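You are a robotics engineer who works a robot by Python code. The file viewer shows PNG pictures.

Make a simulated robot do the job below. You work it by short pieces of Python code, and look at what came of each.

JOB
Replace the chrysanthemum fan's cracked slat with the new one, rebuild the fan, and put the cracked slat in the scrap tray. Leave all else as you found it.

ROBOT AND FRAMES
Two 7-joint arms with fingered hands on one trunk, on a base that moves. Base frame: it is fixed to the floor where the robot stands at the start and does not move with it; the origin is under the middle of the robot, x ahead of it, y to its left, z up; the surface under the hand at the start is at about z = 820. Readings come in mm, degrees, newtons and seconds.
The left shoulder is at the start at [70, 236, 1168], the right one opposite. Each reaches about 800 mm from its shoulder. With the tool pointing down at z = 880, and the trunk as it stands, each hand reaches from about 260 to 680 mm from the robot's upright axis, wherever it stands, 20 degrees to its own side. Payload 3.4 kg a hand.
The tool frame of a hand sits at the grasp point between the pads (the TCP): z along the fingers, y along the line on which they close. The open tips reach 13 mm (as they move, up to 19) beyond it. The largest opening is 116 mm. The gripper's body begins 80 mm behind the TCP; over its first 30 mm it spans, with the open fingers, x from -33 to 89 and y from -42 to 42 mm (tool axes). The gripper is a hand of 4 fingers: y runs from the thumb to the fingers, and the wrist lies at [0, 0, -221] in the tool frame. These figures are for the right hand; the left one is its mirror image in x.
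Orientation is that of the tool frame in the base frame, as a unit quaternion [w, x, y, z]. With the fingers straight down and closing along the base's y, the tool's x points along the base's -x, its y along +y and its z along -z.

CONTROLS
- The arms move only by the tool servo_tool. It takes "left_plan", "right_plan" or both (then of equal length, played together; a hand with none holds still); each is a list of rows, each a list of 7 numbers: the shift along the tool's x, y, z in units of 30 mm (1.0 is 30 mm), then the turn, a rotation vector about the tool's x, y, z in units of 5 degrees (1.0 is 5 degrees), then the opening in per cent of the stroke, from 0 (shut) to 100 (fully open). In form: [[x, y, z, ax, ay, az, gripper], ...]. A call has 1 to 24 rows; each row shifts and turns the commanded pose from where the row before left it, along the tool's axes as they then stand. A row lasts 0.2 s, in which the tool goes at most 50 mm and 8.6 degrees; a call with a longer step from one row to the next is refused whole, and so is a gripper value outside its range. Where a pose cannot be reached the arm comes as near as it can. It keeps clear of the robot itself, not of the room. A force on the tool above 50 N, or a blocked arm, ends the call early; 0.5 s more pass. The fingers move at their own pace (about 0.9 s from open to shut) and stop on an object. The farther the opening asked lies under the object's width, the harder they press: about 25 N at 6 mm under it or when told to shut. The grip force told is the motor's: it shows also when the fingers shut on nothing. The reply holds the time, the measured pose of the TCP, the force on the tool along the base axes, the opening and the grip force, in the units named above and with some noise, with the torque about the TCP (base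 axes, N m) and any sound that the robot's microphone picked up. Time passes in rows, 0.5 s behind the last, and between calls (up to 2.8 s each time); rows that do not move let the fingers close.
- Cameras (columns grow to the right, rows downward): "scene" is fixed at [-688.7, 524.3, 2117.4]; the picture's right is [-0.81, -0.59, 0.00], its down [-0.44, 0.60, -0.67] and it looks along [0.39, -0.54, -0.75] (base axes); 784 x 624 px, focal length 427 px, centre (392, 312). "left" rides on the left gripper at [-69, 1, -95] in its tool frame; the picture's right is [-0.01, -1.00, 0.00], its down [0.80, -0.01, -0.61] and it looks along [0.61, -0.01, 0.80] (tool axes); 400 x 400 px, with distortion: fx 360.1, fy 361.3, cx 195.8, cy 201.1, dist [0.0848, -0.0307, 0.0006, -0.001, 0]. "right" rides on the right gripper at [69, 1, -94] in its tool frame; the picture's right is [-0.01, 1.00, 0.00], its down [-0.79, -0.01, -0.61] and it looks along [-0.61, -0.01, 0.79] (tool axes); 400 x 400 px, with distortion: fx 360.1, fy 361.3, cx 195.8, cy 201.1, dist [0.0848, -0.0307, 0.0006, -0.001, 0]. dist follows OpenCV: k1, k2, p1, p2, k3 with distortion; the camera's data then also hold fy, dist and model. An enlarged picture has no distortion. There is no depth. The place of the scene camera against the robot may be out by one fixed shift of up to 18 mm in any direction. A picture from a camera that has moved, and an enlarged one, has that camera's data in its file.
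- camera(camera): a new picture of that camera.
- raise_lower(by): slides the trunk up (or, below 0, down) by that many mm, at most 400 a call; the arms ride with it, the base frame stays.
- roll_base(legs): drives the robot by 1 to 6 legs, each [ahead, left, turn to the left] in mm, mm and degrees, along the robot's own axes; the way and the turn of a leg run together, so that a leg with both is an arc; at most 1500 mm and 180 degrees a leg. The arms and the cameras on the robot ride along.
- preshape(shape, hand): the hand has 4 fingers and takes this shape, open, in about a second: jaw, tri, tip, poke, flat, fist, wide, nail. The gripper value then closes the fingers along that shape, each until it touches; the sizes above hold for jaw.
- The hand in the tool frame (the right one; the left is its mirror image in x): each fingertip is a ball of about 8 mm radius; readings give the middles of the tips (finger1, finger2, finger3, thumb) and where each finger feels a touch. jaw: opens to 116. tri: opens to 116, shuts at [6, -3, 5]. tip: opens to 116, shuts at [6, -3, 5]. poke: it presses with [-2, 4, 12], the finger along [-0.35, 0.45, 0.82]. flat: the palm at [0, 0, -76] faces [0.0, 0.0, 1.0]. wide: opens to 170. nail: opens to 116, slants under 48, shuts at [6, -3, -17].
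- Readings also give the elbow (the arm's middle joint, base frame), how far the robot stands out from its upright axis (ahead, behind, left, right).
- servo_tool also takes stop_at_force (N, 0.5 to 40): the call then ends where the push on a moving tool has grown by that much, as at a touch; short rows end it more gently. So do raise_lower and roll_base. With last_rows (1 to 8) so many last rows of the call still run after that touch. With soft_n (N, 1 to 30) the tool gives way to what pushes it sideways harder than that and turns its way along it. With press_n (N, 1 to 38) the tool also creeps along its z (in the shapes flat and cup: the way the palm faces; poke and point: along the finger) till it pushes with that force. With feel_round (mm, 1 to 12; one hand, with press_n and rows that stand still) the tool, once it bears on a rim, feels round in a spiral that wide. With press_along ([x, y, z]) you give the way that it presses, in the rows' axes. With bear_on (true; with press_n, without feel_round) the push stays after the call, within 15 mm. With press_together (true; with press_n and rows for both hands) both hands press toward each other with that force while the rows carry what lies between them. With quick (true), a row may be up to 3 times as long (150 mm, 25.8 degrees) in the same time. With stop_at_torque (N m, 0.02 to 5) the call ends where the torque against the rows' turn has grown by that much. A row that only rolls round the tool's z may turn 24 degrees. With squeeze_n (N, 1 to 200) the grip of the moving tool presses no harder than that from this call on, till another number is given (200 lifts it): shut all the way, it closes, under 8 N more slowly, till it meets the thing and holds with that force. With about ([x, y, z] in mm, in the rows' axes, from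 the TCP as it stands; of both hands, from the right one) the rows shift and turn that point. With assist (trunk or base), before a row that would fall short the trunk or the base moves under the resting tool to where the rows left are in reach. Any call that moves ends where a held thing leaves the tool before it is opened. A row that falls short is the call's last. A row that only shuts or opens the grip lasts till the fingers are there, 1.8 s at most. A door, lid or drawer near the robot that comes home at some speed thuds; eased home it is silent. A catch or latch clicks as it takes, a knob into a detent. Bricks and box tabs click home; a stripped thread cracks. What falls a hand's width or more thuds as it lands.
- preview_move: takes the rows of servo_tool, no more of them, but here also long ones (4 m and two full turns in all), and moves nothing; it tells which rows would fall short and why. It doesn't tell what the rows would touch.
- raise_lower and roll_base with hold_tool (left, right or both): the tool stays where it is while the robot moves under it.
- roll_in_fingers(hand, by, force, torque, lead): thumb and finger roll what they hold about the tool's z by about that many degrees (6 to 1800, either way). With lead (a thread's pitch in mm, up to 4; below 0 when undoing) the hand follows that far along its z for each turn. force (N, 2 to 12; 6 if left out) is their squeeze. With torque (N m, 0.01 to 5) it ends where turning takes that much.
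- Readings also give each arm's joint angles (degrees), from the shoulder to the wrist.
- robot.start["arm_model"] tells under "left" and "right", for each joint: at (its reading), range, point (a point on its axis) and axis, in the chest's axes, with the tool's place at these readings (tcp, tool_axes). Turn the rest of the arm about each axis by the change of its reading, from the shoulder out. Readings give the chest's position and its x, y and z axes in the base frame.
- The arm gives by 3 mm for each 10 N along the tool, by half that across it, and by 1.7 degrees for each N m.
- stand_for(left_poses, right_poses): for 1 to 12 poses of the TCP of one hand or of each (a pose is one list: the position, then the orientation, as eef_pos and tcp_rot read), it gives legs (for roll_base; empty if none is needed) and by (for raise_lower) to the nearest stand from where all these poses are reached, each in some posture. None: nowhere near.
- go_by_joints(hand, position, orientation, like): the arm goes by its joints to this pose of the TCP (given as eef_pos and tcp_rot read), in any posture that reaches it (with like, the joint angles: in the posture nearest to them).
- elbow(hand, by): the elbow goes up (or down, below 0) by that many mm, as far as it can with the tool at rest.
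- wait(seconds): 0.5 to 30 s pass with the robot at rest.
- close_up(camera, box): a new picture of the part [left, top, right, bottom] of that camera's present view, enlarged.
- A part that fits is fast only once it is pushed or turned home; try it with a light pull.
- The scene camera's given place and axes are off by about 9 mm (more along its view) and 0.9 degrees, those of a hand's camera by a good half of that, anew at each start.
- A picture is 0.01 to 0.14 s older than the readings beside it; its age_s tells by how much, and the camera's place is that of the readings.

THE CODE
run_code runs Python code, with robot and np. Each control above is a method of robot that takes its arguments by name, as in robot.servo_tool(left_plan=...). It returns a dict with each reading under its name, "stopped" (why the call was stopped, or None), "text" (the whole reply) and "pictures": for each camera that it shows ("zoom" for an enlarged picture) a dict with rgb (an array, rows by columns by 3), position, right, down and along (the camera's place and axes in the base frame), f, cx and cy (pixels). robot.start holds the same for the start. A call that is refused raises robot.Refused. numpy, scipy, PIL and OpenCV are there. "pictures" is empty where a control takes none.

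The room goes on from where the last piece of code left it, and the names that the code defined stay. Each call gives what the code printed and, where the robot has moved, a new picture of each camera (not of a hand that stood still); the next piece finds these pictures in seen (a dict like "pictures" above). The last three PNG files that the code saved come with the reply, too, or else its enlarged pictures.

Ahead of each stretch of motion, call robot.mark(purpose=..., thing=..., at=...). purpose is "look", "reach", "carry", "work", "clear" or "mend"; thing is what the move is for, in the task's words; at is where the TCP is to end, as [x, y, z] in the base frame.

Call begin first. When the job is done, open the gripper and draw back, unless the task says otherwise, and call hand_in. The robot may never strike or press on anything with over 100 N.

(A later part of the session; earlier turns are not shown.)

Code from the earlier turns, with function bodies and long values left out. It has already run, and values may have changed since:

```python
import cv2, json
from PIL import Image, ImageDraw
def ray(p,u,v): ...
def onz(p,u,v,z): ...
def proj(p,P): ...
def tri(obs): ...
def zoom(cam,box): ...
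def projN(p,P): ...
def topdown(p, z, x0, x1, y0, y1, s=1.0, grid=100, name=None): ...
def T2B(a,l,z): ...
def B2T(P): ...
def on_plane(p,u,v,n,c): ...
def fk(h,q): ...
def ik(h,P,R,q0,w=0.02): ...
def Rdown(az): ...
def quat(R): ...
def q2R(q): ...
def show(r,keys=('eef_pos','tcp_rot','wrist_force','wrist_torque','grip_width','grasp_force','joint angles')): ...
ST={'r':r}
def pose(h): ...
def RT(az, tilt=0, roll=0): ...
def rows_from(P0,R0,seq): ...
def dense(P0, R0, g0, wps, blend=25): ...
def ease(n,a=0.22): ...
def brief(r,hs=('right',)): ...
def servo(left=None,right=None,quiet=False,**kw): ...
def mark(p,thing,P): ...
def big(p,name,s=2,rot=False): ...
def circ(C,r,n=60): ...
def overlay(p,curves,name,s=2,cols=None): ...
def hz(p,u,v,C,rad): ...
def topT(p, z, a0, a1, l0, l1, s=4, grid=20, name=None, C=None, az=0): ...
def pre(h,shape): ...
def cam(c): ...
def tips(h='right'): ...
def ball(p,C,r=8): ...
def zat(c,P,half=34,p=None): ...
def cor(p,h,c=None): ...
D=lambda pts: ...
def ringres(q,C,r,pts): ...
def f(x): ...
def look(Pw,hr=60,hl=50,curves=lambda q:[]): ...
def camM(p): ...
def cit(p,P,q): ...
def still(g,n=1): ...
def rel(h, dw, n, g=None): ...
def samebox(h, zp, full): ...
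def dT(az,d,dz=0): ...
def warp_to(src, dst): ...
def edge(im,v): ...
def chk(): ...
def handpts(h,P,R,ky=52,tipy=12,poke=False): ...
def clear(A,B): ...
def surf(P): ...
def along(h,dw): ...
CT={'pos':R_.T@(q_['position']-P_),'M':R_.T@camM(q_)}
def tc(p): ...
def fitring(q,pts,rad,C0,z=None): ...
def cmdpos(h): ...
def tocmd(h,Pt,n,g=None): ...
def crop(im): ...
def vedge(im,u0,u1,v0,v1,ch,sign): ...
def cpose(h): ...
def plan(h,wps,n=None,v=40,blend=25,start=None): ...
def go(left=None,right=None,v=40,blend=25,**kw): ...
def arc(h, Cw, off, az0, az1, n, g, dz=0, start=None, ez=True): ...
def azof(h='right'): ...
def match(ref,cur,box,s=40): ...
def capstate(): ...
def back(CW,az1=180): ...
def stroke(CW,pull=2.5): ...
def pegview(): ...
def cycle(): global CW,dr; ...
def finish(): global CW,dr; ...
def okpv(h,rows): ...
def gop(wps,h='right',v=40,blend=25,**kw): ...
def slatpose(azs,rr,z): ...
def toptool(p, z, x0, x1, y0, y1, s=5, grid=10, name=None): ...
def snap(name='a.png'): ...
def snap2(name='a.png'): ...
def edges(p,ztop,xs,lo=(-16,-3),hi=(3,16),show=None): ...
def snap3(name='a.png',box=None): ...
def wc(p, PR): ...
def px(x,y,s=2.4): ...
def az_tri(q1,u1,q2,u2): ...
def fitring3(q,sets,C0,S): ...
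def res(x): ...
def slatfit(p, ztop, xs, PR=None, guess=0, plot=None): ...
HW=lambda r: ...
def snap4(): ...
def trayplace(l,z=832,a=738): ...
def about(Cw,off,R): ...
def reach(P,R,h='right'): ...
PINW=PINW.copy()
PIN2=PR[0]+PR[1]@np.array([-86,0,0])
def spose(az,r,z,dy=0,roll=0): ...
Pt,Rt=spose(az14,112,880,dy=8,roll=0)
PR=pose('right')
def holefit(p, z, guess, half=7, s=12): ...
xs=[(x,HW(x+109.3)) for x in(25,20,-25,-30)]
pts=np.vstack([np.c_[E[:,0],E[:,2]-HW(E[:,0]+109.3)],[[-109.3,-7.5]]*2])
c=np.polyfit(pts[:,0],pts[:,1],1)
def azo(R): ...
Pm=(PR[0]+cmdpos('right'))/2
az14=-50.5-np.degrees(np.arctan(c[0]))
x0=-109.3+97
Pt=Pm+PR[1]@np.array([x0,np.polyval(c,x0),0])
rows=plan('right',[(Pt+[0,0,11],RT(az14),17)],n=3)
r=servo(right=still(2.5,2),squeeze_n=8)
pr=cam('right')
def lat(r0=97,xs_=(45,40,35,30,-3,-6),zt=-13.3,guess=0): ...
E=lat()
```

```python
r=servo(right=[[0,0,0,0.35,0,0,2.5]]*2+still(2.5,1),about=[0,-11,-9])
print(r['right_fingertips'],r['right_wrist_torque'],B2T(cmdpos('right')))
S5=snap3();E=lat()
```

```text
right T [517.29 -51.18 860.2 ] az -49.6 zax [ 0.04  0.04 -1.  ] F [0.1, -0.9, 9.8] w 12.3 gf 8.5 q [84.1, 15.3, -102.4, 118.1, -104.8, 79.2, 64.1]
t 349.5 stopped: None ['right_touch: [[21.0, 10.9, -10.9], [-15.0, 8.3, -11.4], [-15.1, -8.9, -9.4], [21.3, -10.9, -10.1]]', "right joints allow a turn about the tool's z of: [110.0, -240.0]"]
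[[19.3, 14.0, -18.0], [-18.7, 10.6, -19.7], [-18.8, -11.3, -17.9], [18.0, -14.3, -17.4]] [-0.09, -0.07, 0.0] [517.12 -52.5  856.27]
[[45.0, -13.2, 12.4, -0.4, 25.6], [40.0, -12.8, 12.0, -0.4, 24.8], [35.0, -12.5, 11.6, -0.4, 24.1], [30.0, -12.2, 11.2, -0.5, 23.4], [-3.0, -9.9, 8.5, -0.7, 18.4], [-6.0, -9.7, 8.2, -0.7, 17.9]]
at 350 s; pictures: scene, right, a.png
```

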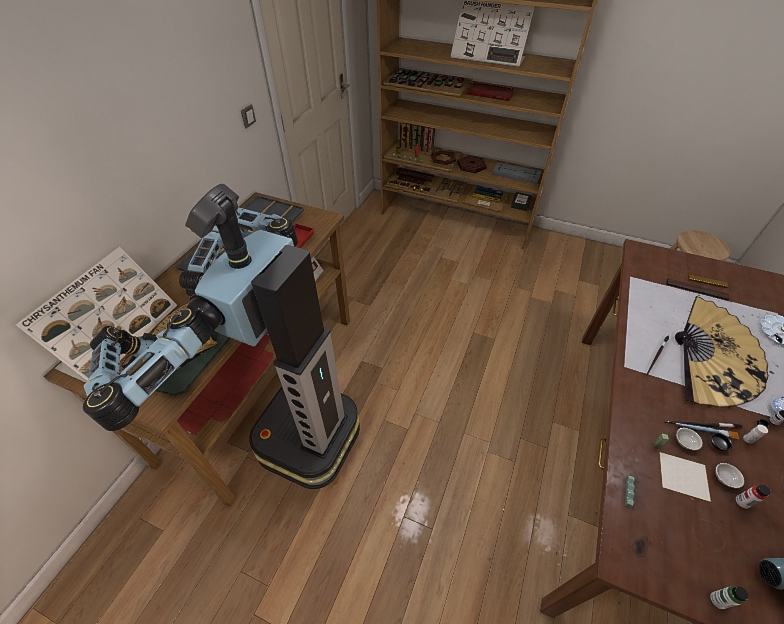

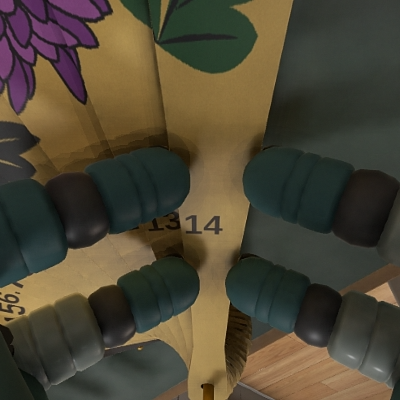

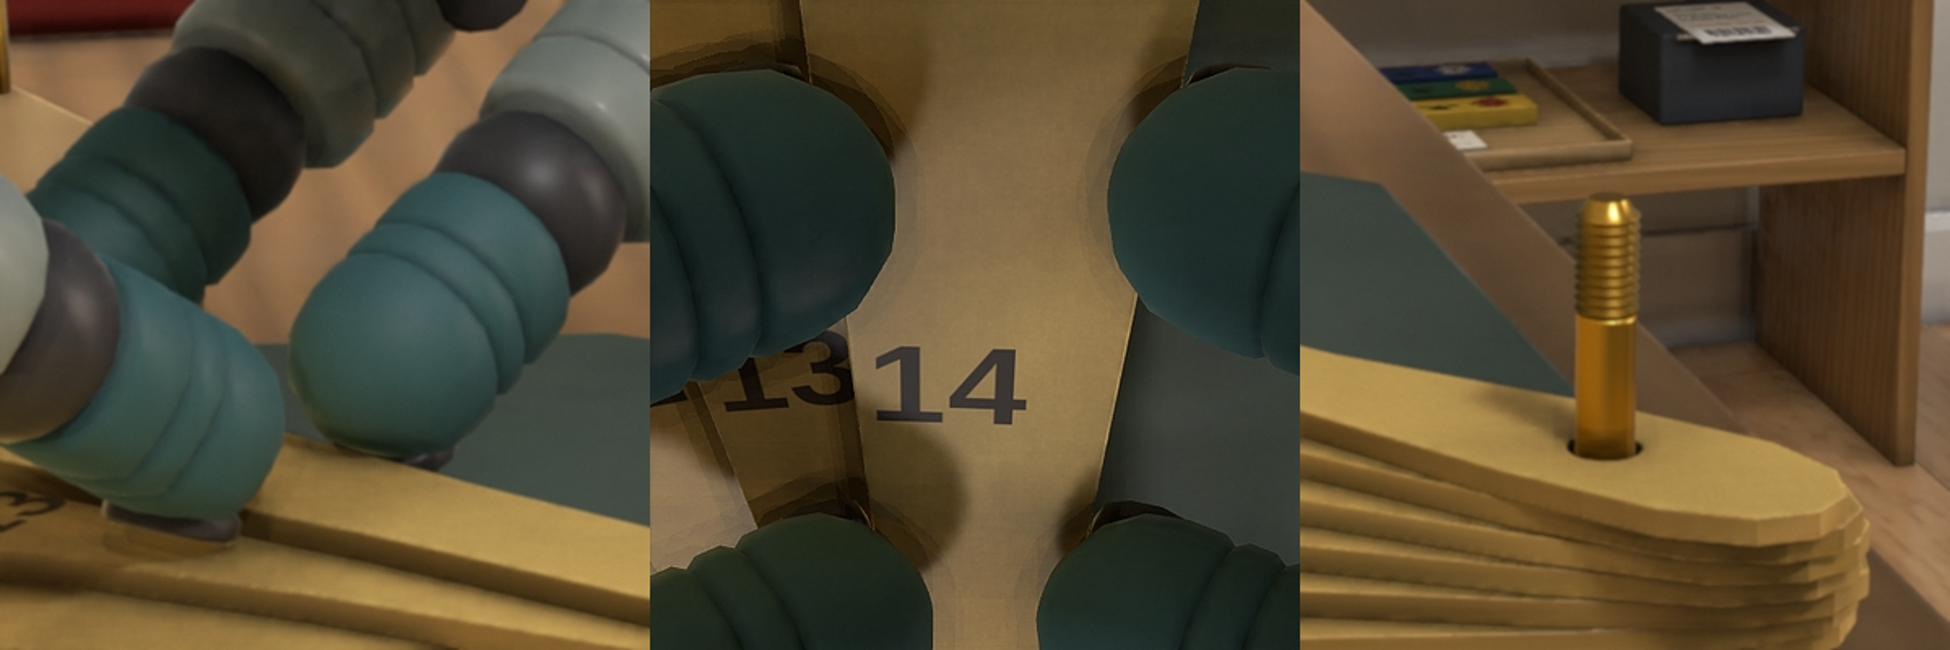

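```python
mark('mend','slat 14',cmdpos('right'))
r=servo(right=[[0,0,0,-0.5,0,0,14.5]]*2,about=[0,-11,-9])
print(r['right_fingertips'])
Z0=zoom('left',[262,196,286,220])
r=servo(right=still(2.5,2),squeeze_n=3)
print(r['right_fingertips'],r['right_wrist_torque'],B2T(cmdpos('right')))
Z1=zoom('left',[262,196,286,220])
S5=snap3();E=lat()
Image.fromarray(np.hstack([Z0['rgb'][::-1,::-1],Z1['rgb'][::-1,::-1]])).resize((1600,800),Image.BICUBIC).save('c.png')
```

```text
right T [516.85 -51.79 859.7 ] az -49.7 zax [-0.02 -0.02 -1.  ] F [-0.3, -0.3, 5.5] w 16.7 gf 0.2 q [83.7, 13.5, -101.6, 113.9, -99.6, 81.4, 61.0]
t 351.8 stopped: None ['right_touch: [-, -, [-17.6, -10.8, -10.1], [13.8, -11.7, -10.8]]', "right joints allow a turn about the tool's z of: [110.0, -230.0]"]
[[18.7, 16.2, -18.3], [-19.3, 13.4, -18.2], [-19.9, -14.2, -19.7], [17.9, -15.2, -18.9]]
right T [515.98 -51.09 860.3 ] az -49.7 zax [-0.02 -0.02 -1.  ] F [-0.6, -0.1, 7.8] w 12.7 gf 3.1 q [83.7, 13.5, -101.4, 113.9, -99.5, 81.4, 60.9]
t 352.6 stopped: None ['right_touch: [[21.0, 10.7, -11.3], [-15.8, 9.4, -11.3], [-17.4, -7.7, -10.7], [18.9, -11.3, -12.0]]', "right joints allow a turn about the tool's z of: [110.0, -230.0]"]
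[[19.8, 13.7, -18.4], [-19.6, 12.3, -17.9], [-19.8, -12.6, -18.5], [17.4, -13.9, -19.3]] [0.0, -0.02, -0.02] [516.79 -53.37 856.74]
[[45.0, -12.9, 12.6, -0.1, 25.5], [40.0, -12.5, 12.2, -0.1, 24.7], [35.0, -12.1, 11.9, -0.1, 24.0], [30.0, -11.8, 11.4, -0.2, 23.2], [-3.0, -9.5, 8.8, -0.4, 18.3], [-6.0, -9.3, 8.6, -0.3, 17.9]]
at 353 s; pictures: scene, right, a.png, c.png
```

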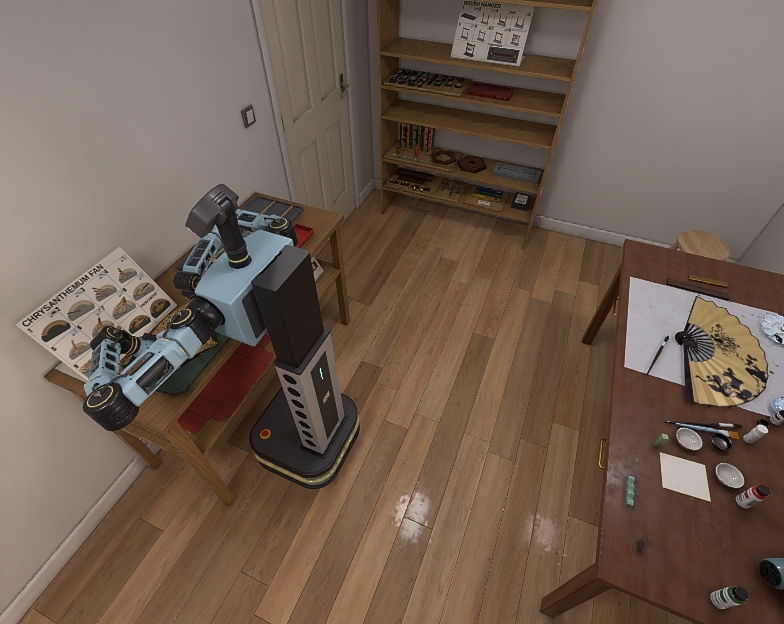

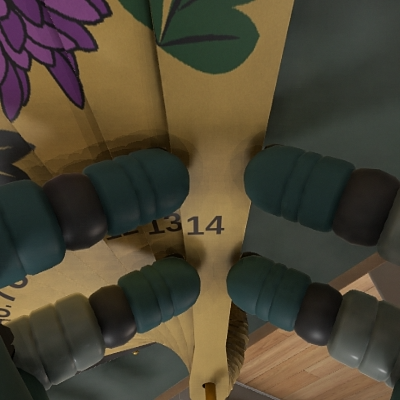

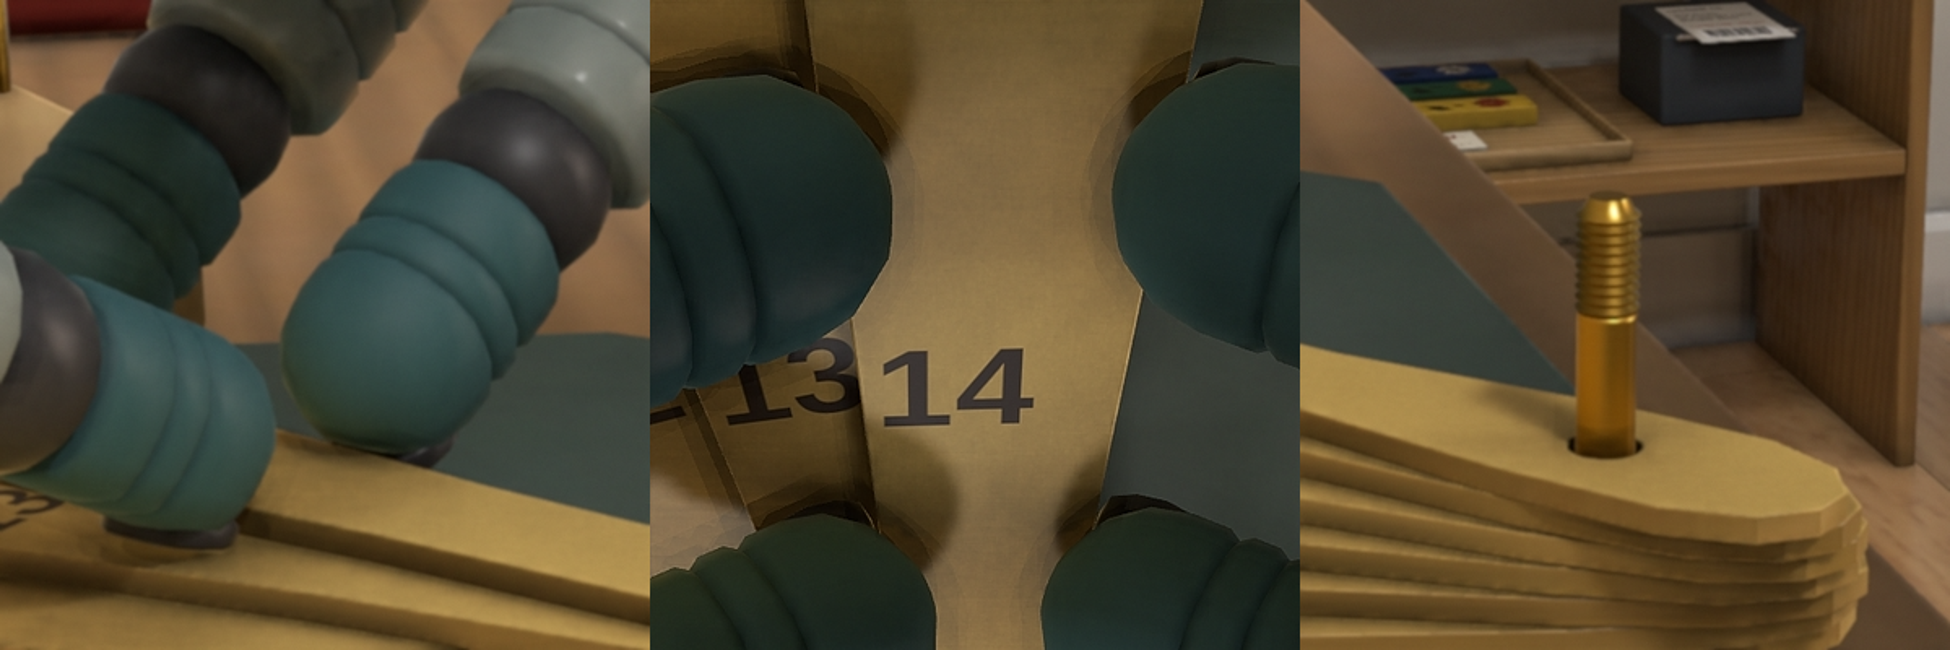

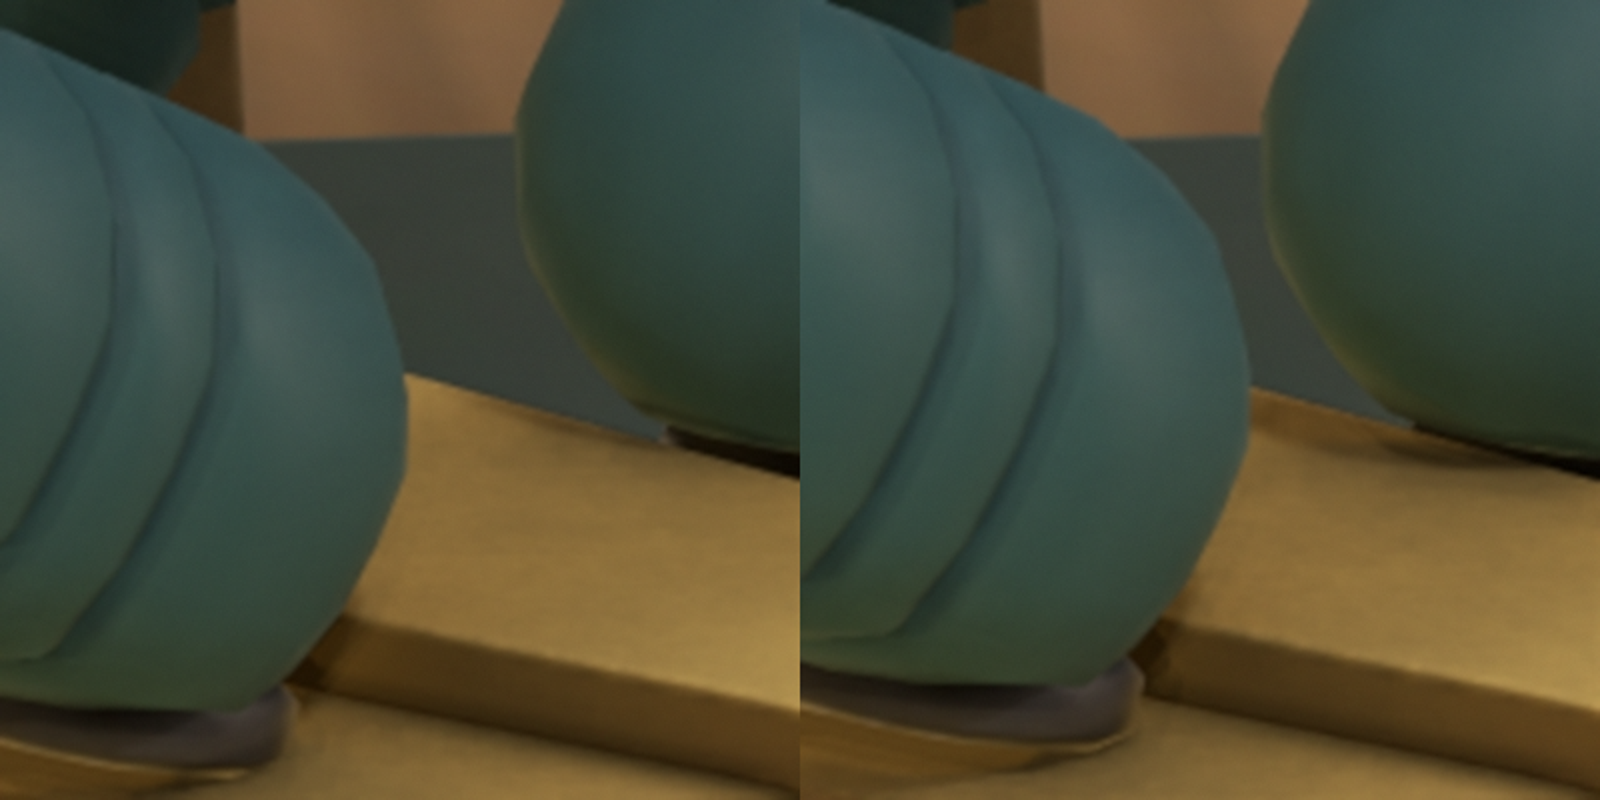

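```python
r=servo(right=[[0,0,0,0.5,0,0,17]]*3,about=[0,-12,-9])
print(r['right_fingertips'])
r=servo(right=still(2.5,2),squeeze_n=5)
print(r['right_fingertips'],r['right_wrist_torque'],B2T(cmdpos('right')))
S5=snap3();E=lat()
```

```text
right T [517.38 -51.71 858.  ] az -49.9 zax [ 0.06  0.09 -0.99] F [-1.4, -0.9, 4.8] w 19.5 gf 0.1 q [83.8, 16.6, -103.1, 120.3, -108.2, 77.5, 65.8]
t 354.6 stopped: None ['right_touch: [-, -, [-16.3, -11.4, -10.1], [14.9, -14.3, -9.8]]', "right joints allow a turn about the tool's z of: [130.0, -240.0]"]
[[19.1, 18.2, -17.7], [-18.5, 14.8, -18.5], [-19.0, -14.2, -18.6], [18.0, -16.8, -18.2]]
right T [517.46 -51.83 859.6 ] az -49.9 zax [ 0.06  0.09 -0.99] F [0.0, 0.2, 7.8] w 13.0 gf 5.2 q [83.9, 16.6, -103.0, 120.4, -108.1, 77.7, 65.9]
t 355.9 stopped: None ['right_touch: [[18.7, 11.0, -14.0], [-18.0, 7.7, -13.2], [-16.9, -8.5, -10.3], [19.8, -11.5, -11.5]]', "right joints allow a turn about the tool's z of: [130.0, -240.0]"]
[[18.3, 15.2, -17.7], [-19.0, 11.6, -17.5], [-19.1, -11.5, -18.0], [18.8, -14.4, -17.7]] [0.05, 0.03, -0.06] [517.69 -52.41 855.89]
[[45.0, -13.3, 12.6, -0.3, 25.9], [40.0, -13.0, 12.2, -0.4, 25.2], [35.0, -12.7, 11.8, -0.5, 24.5], [30.0, -12.4, 11.4, -0.5, 23.8], [-3.0, -10.0, 8.7, -0.6, 18.7], [-6.0, -9.8, 8.5, -0.7, 18.3]]
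at 356 s; pictures: scene, right, a.png
```

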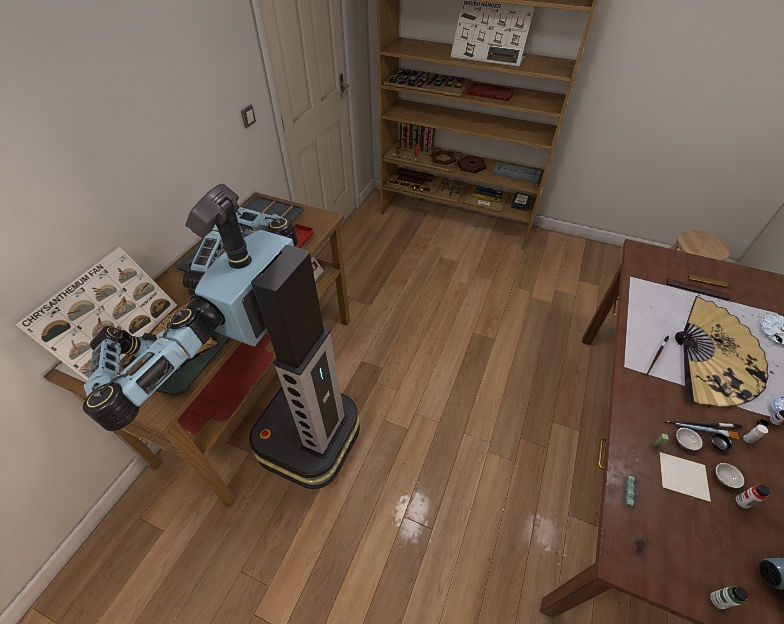

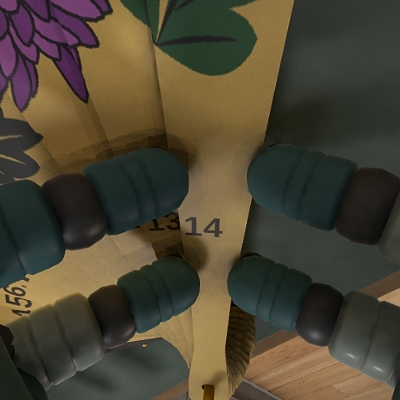

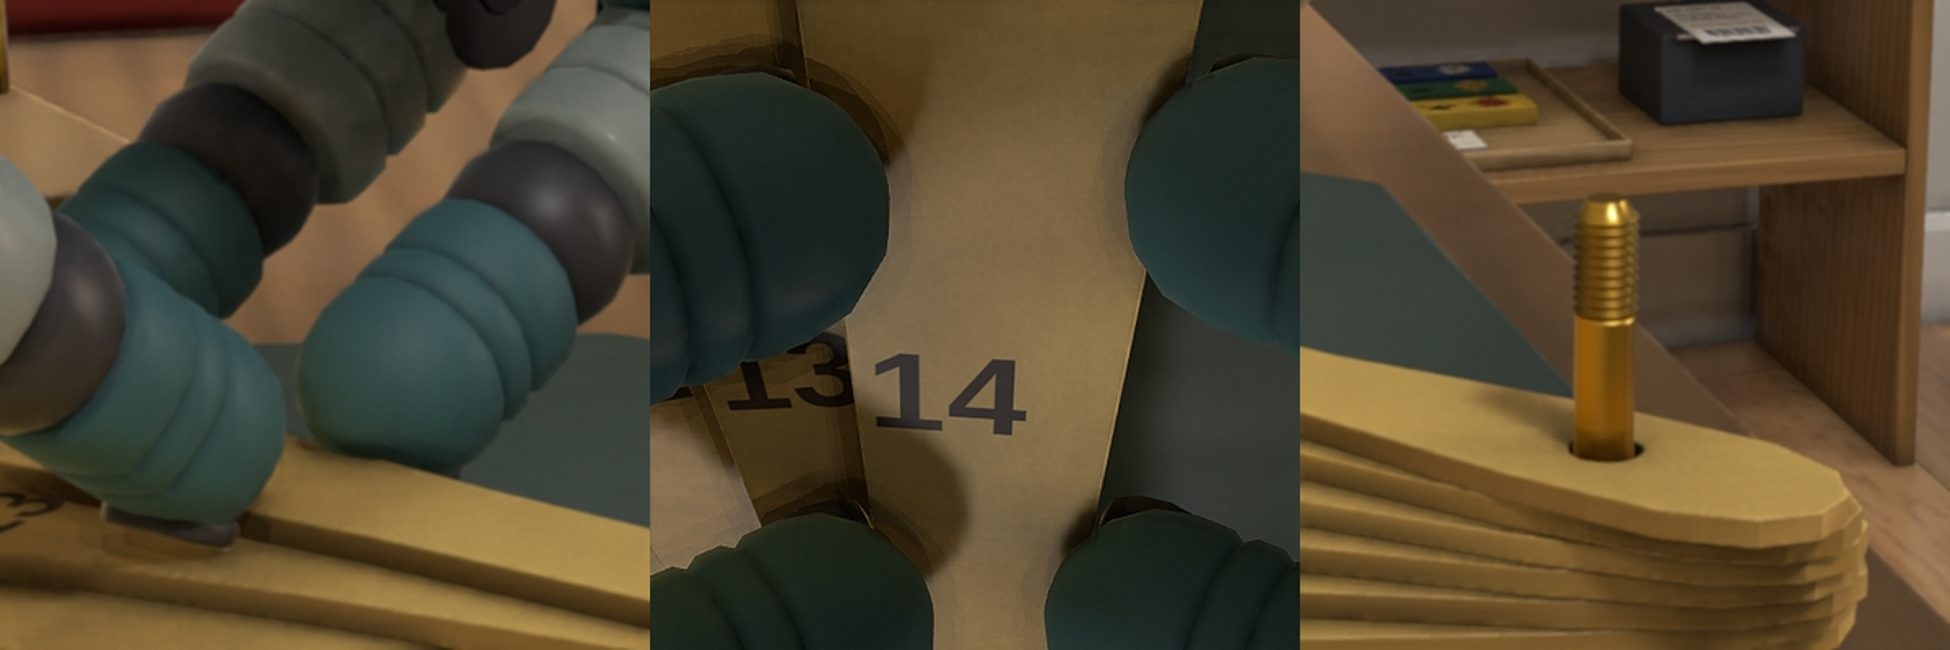

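```python
r=servo(right=[[0,0,0,-0.35,0,0,2.5]]*2+still(2.5,2),about=[0,-10,-10])
print(r['right_fingertips'],r['right_wrist_torque'],B2T(cmdpos('right')))
S5=snap3();E=lat()
```

```text
right T [516.96 -52.23 859.9 ] az -49.8 zax [ 0.02  0.03 -1.  ] F [0.3, -0.5, 7.3] w 13.0 gf 5.2 q [83.9, 15.1, -102.2, 117.3, -103.8, 79.4, 63.6]
t 356.7 stopped: None ['right_touch: [[20.4, 11.6, -12.1], [-17.5, 7.6, -12.3], [-15.8, -9.4, -11.8], [20.5, -10.6, -11.3]]', "right joints allow a turn about the tool's z of: [110.0, -230.0]"]
[[18.9, 14.0, -18.5], [-19.0, 11.6, -17.5], [-19.5, -12.3, -18.6], [18.0, -14.4, -19.3]] [0.05, -0.06, 0.04] [516.73 -52.9  856.53]
[[45.0, -13.4, 12.4, -0.5, 25.8], [40.0, -13.1, 12.1, -0.5, 25.2], [35.0, -12.7, 11.7, -0.5, 24.4], [30.0, -12.3, 11.3, -0.5, 23.6], [-3.0, -9.9, 8.7, -0.6, 18.6], [-6.0, -9.7, 8.5, -0.6, 18.2]]
at 357 s; pictures: scene, right, a.png
```

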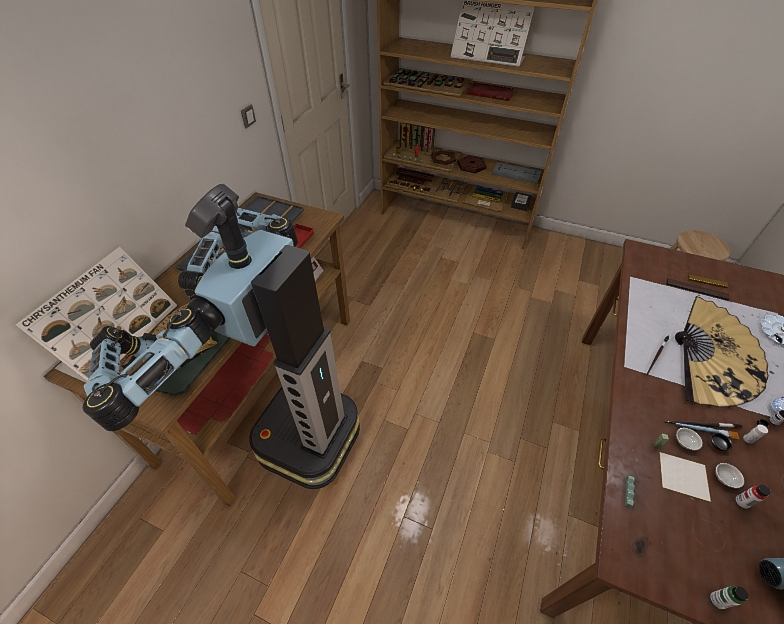

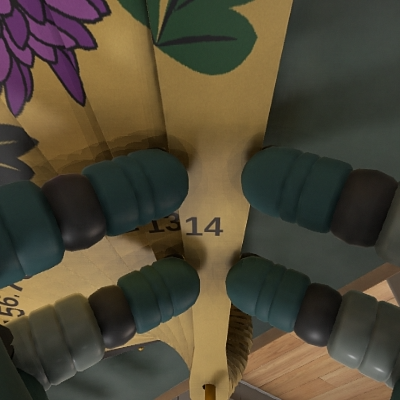

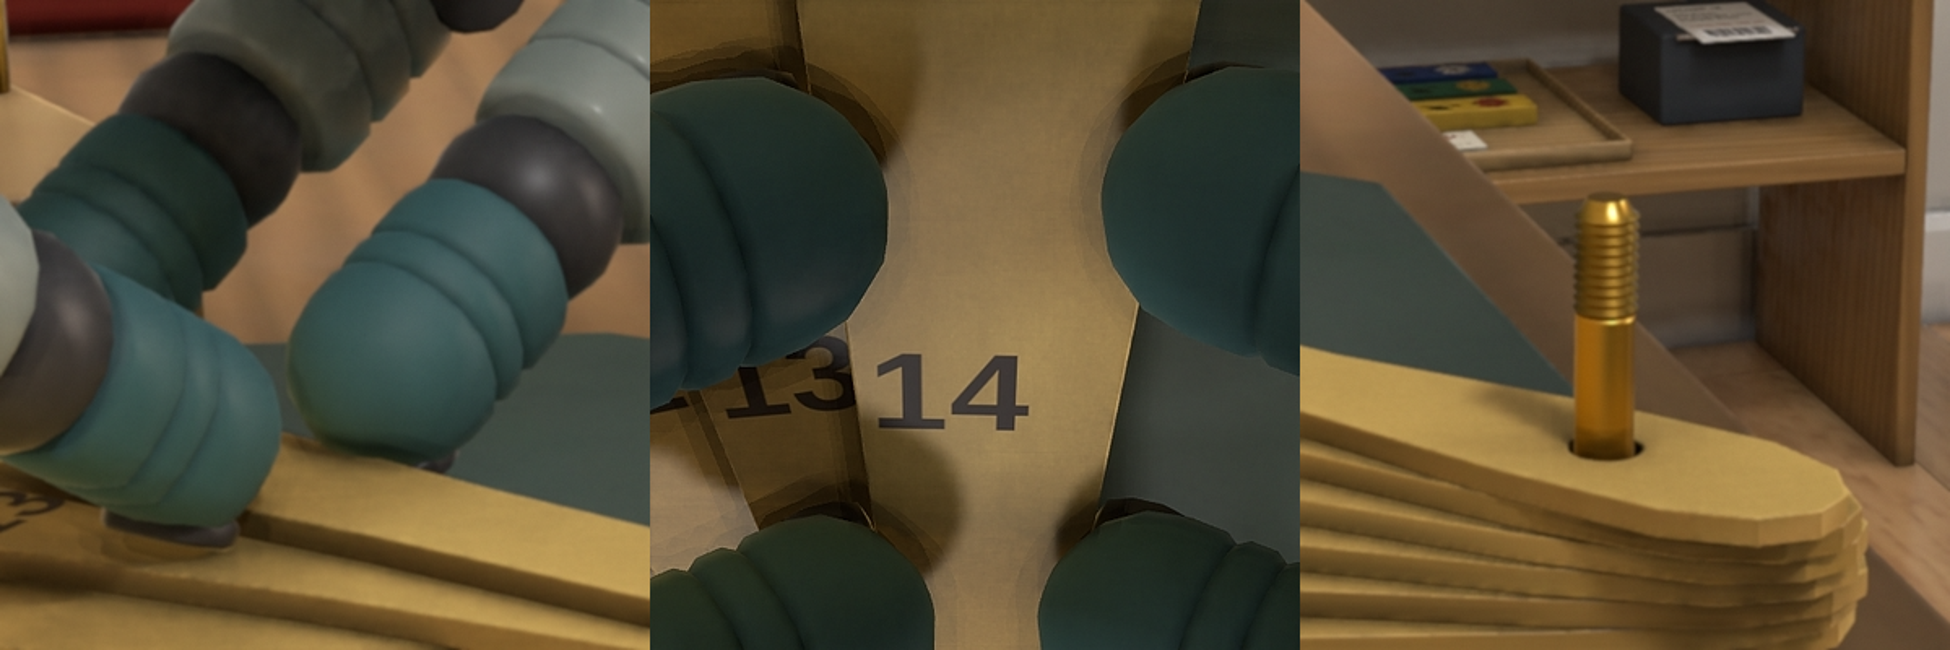

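```python
r=servo(right=[[0,0,0,0.45,0,0,16]]*2,about=[0,-12,-9])
print(r['right_fingertips'])
r=servo(right=still(2.5,3),squeeze_n=9)
print(r['right_fingertips'],r['right_wrist_torque'],B2T(cmdpos('right')))
S5=snap3();E=lat()
```

```text
right T [518.14 -51.06 857.2 ] az -50.0 zax [ 0.07  0.1  -0.99] F [-0.5, -1.3, 5.8] w 18.6 gf 0.0 q [83.8, 16.9, -103.3, 121.1, -109.5, 77.2, 66.7]
t 358.5 stopped: None ['right_touch: [[19.6, 10.4, -16.0], -, [-17.4, -10.3, -10.8], [13.7, -12.7, -10.7]]', "right joints allow a turn about the tool's z of: [130.0, -240.0]"]
[[18.9, 15.4, -19.3], [-19.1, 13.9, -17.5], [-19.5, -13.4, -19.5], [17.6, -16.0, -18.7]]
right T [517.48 -50.81 857.3 ] az -49.8 zax [ 0.07  0.1  -0.99] F [-0.7, -1.2, 5.8] w 15.0 gf 4.9 q [83.8, 17.0, -103.3, 121.2, -109.5, 77.2, 66.6]
t 359.4 stopped: None ['right_touch: [[18.6, 9.7, -14.6], [-18.7, 6.9, -13.8], [-16.6, -9.0, -12.0], [17.7, -12.5, -11.6]]', "right joints allow a turn about the tool's z of: [130.0, -240.0]"]
[[19.9, 14.7, -18.8], [-18.9, 12.4, -17.3], [-19.5, -13.4, -19.5], [18.4, -15.2, -18.8]] [0.0, -0.11, 0.04] [517.45 -52.07 855.49]
[[45.0, -13.9, 12.4, -0.8, 26.3], [40.0, -13.6, 12.0, -0.8, 25.6], [35.0, -13.3, 11.6, -0.8, 24.9], [30.0, -13.0, 11.2, -0.9, 24.2], [-3.0, -10.6, 8.5, -1.1, 19.1], [-6.0, -10.5, 8.3, -1.1, 18.8]]
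at 359 s; pictures: scene, right, a.png
```

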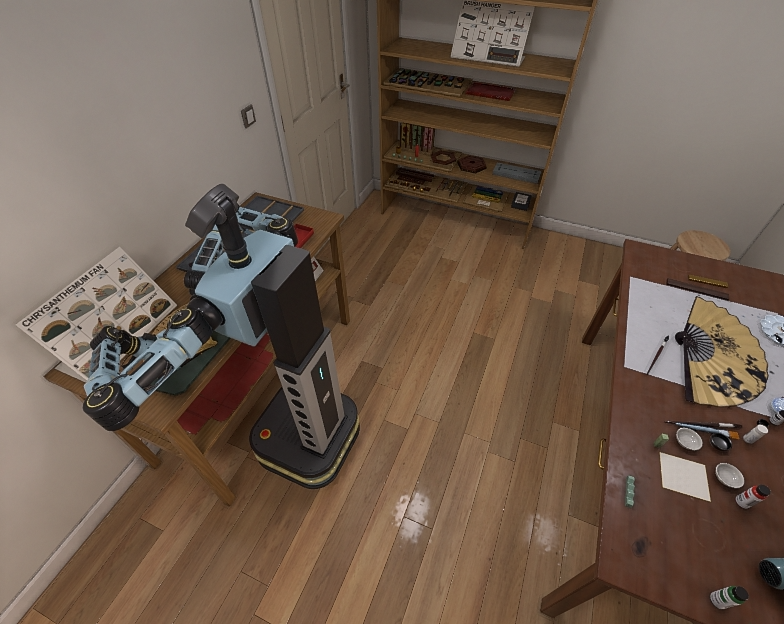

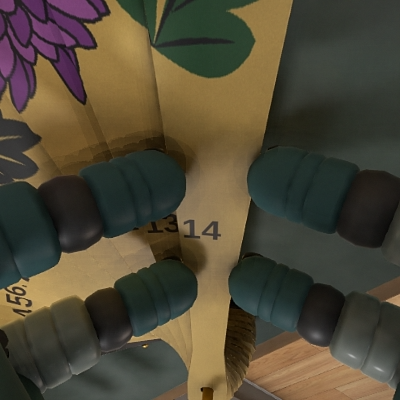

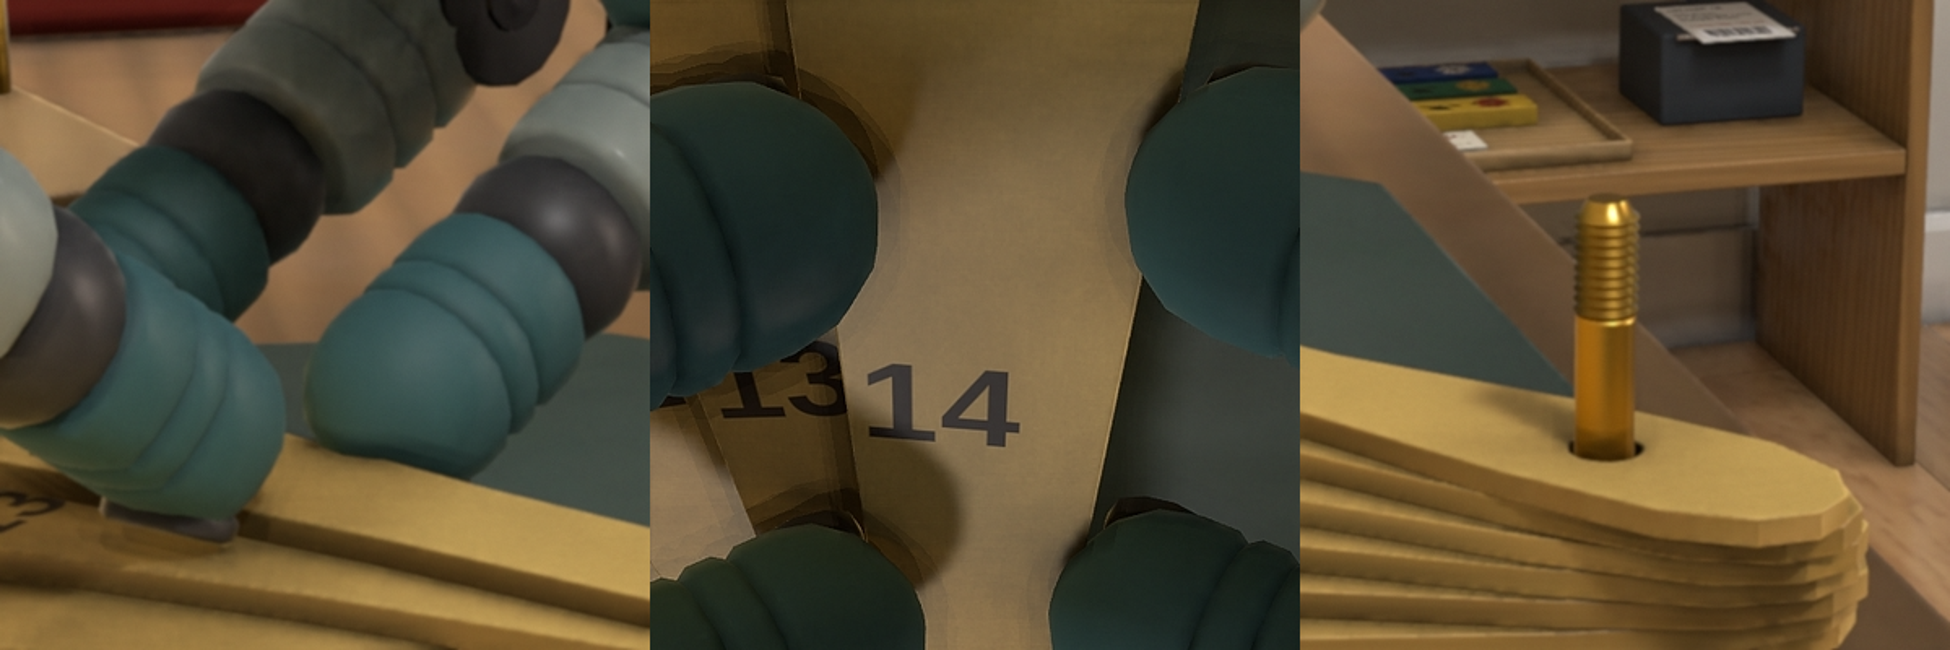

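```python
def hframe():
    P,R=pose('right');az=azo(R);return P,R,az,RT(az)
def hpic(p,PR=None):
    # picture with the camera placed in the level hand frame (origin TCP, x along the hand, y right, z down)
    P,R=PR or pose('right');H=RT(azo(R));M=H.T@R;q=dict(p);q['position']=M@CT['pos'];q['right'],q['down'],q['along']=(M@CT['M']).T;return q
def toph(p,ztop,x0=-125,x1=55,y0=-45,y1=45,s=6,grid=10,name=None,PR=None):
    P,R=PR or pose('right');q=hpic(p,(P,R));z=P[2]-ztop;H=int((x1-x0)*s);W=int((y1-y0)*s)
    X=np.repeat((x1-(np.arange(H)+.5)/s)[:,None],W,1);Y=np.repeat((y0+(np.arange(W)+.5)/s)[None],H,0)
    u,v=projN(q,np.stack([X,Y,np.full_like(X,z)],-1))
    im=cv2.remap(np.ascontiguousarray(p['rgb']),u.astype('f4'),v.astype('f4'),cv2.INTER_CUBIC)
    if not grid:return im
    I=Image.fromarray(im);d=ImageDraw.Draw(I,'RGBA')
    for x in np.arange(np.ceil(x0/grid)*grid,x1,grid):
        d.line([(0,(x1-x)*s),(W,(x1-x)*s)],fill=(0,255,255,70));d.text((2,(x1-x)*s),str(int(x)),fill=(255,255,255))
    for y in np.arange(np.ceil(y0/grid)*grid,y1,grid):
        d.line([((y-y0)*s,0),((y-y0)*s,H)],fill=(0,255,255,70));d.text(((y-y0)*s+2,2),str(int(y)),fill=(255,255,255))
    if name:I.save(name)
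    return I
def redge(p,ztop,xs,guess,win=6,PR=None,side=1):
    im=toph(p,ztop,-130,60,-45,45,10,0,PR=PR).astype(float);ys=-45+(np.arange(899)+1)/10;out=[]
    for x in xs:
        row=cv2.GaussianBlur(im[int((60-x)*10)-6:int((60-x)*10)+6].mean(0)[None],(7,1),1.5)[0]
        g=-side*np.diff(row[:,0]-row[:,2]);gs=guess(x) if callable(guess) else guess;m=(ys>gs-win)&(ys<gs+win);out.append((x,ys[m][g[m].argmax()],g[m].max()))
    return np.array(out)
pr=cam('right');P,R,az,H=hframe()
E=redge(pr,871.5,[38,34,30,-2,-5,-55,-62,-70,-80],lambda x:HW(x+97));print(np.c_[E,E[:,1]-HW(E[:,0]+97)].round(2))
toph(pr,871.5,name='c.png')
```

```text
[[ 38.    13.1    9.5    0.27]
 [ 34.    12.7    9.27   0.18]
 [ 30.    12.4    7.7    0.19]
 [ -2.     9.9    6.85   0.17]
 [ -5.     9.7    6.7    0.2 ]
 [-55.     6.8    6.66   0.53]
 [-62.     6.6    5.7    0.42]
 [-70.     6.9    4.12   0.46]
 [-80.     7.6    2.6    0.58]]
at 359 s; pictures: c.png
```

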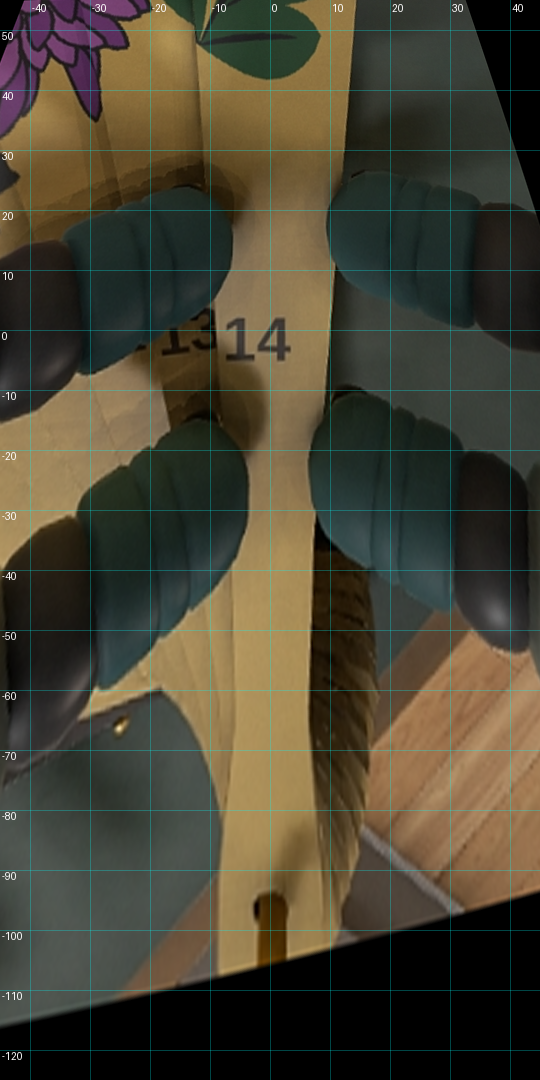

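```python
P,R,az,H=hframe();Pc=cmdpos('right')
S0=P*0.6+Pc*0.4+H@np.array([0,0.3,0]);S0[2]=0;azs=-49.8
def bpose(S0,azs,y,z,roll,yaw=-2.5): return S0+dT(azs-90,y,z),RT(azs+yaw,0,roll)
top=871.5
P1,R1=bpose(S0,azs,2.1,top-13.3,13)
mark('mend','slat 14',P1)
rows=rel('right',[0,0,5],1,17)+plan('right',[(P1+[0,0,8.5],R1,5.5)],n=3,start=(Pc+[0,0,5],R))
for q_,g_ in zip(rows,(17,17,11,5.5)):q_[6]=float(g_)
r=servo(right=rows)
r=servo(right=tocmd('right',P1,3,5.5)+still(5.5,1))
print(r['right_fingertips'],B2T(cmdpos('right')))
S5=snap3();pr=cam('right');toph(pr,top,name='c.png')
E=redge(pr,top,[38,34,30,-2,-5,-55,-62,-70,-80],lambda x:HW(x+97)-2-0.044*x);print(np.c_[E,E[:,1]-HW(E[:,0]+97)].round(2))
```

```text
right T [515.05 -53.44 866.3 ] az -52.3 zax [ 0.14  0.17 -0.97] F [0.2, 0.1, 0.4] w 6.4 gf 0.0 q [84.3, 19.2, -104.0, 127.2, -116.8, 77.0, 74.1]
t 361.5 stopped: None ["right joints allow a turn about the tool's z of: [130.0, -260.0]"]
right T [516.   -53.76 860.7 ] az -52.4 zax [ 0.14  0.17 -0.97] F [-0.3, 1.1, 7.6] w 7.1 gf 0.0 q [83.7, 19.1, -104.7, 126.9, -117.9, 76.6, 74.2]
t 362.8 stopped: None ['right_touch: [-, -, [-19.2, -7.7, -8.9], [22.7, -8.0, -9.1]]', "right joints allow a turn about the tool's z of: [140.0, -260.0]"]
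[[19.7, 10.8, -17.6], [-19.2, 11.9, -16.4], [-19.3, -10.5, -18.8], [19.4, -10.3, -18.3]] [515.61 -53.   858.04]
[[ 38.     8.7    8.25  -4.13]
 [ 34.     8.6    7.29  -3.92]
 [ 30.     8.4    5.42  -3.81]
 [ -2.     7.3    4.68  -2.43]
 [ -5.     7.1    4.56  -2.4 ]
 [-55.     6.5    4.66   0.23]
 [-62.     6.6    6.93   0.42]
 [-70.     6.9    3.61   0.46]
 [-80.     8.2    1.99   1.18]]
at 363 s; pictures: scene, right, a.png, c.png
```

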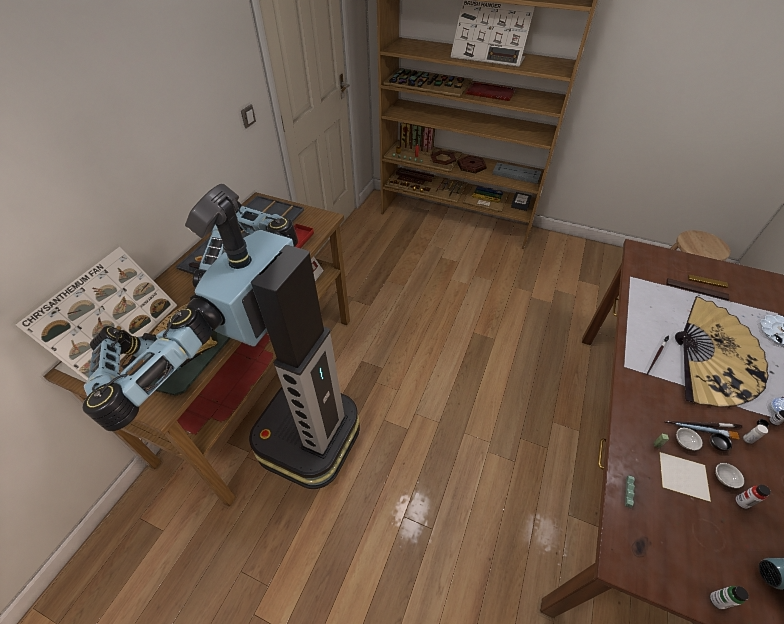

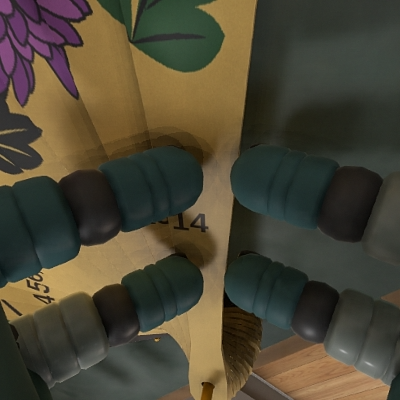

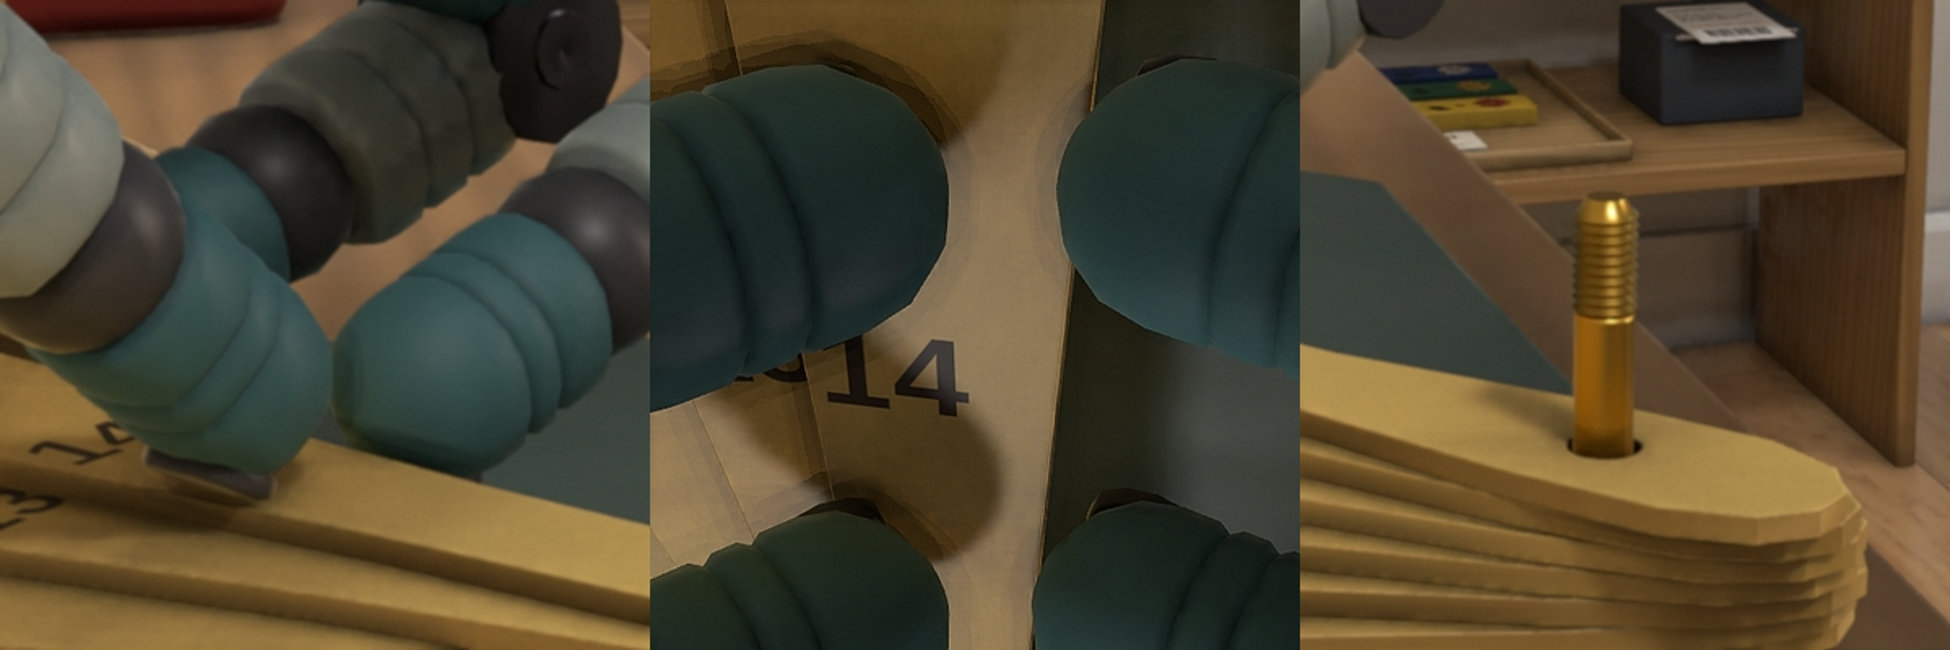

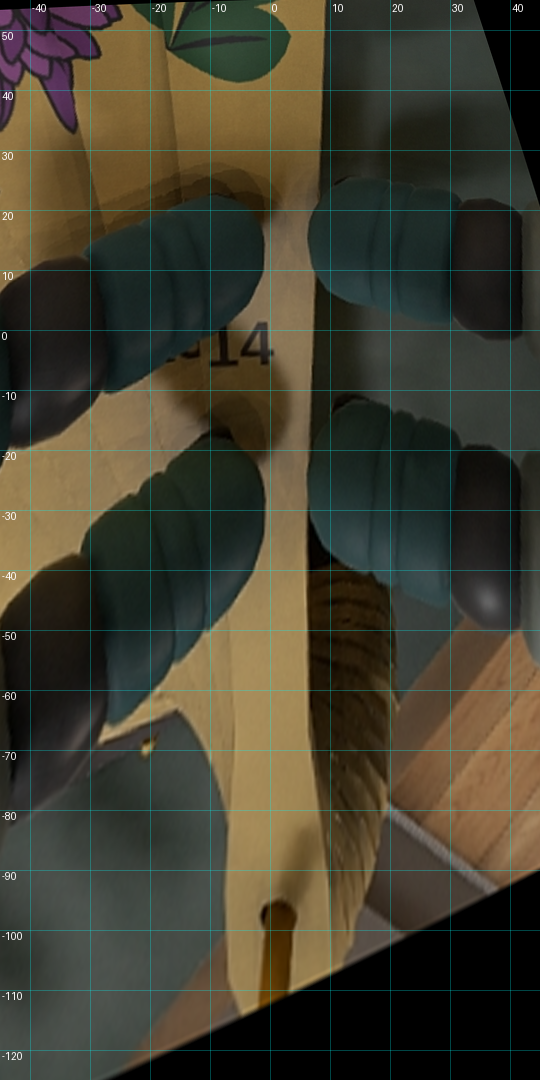

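```python
zs=snap3('a.png')
p=cam('right'); toph(p,871.5,name='b.png')
s=robot.camera(camera='scene'); Image.fromarray(s['pictures']['scene']['rgb']).resize((1568,1248),Image.BICUBIC).save('c.png')
brief(ST['r']); print(tips() if callable(tips) else tips)
```

```text
right T [516.   -53.76 860.7 ] az -52.4 zax [ 0.14  0.17 -0.97] F [-0.3, 1.1, 7.6] w 7.1 gf 0.0 q [83.7, 19.1, -104.7, 126.9, -117.9, 76.6, 74.2]
t 362.8 stopped: None ['right_touch: [-, -, [-19.2, -7.7, -8.9], [22.7, -8.0, -9.1]]', "right joints allow a turn about the tool's z of: [140.0, -260.0]"]
[array([521.16,  36.38, 875.45]), array([490.76,  60.66, 873.99]), array([504.3 ,  77.09, 881.35]), array([533.98,  52.25, 880.87])]
at 363 s; pictures: a.png, b.png, c.png
```

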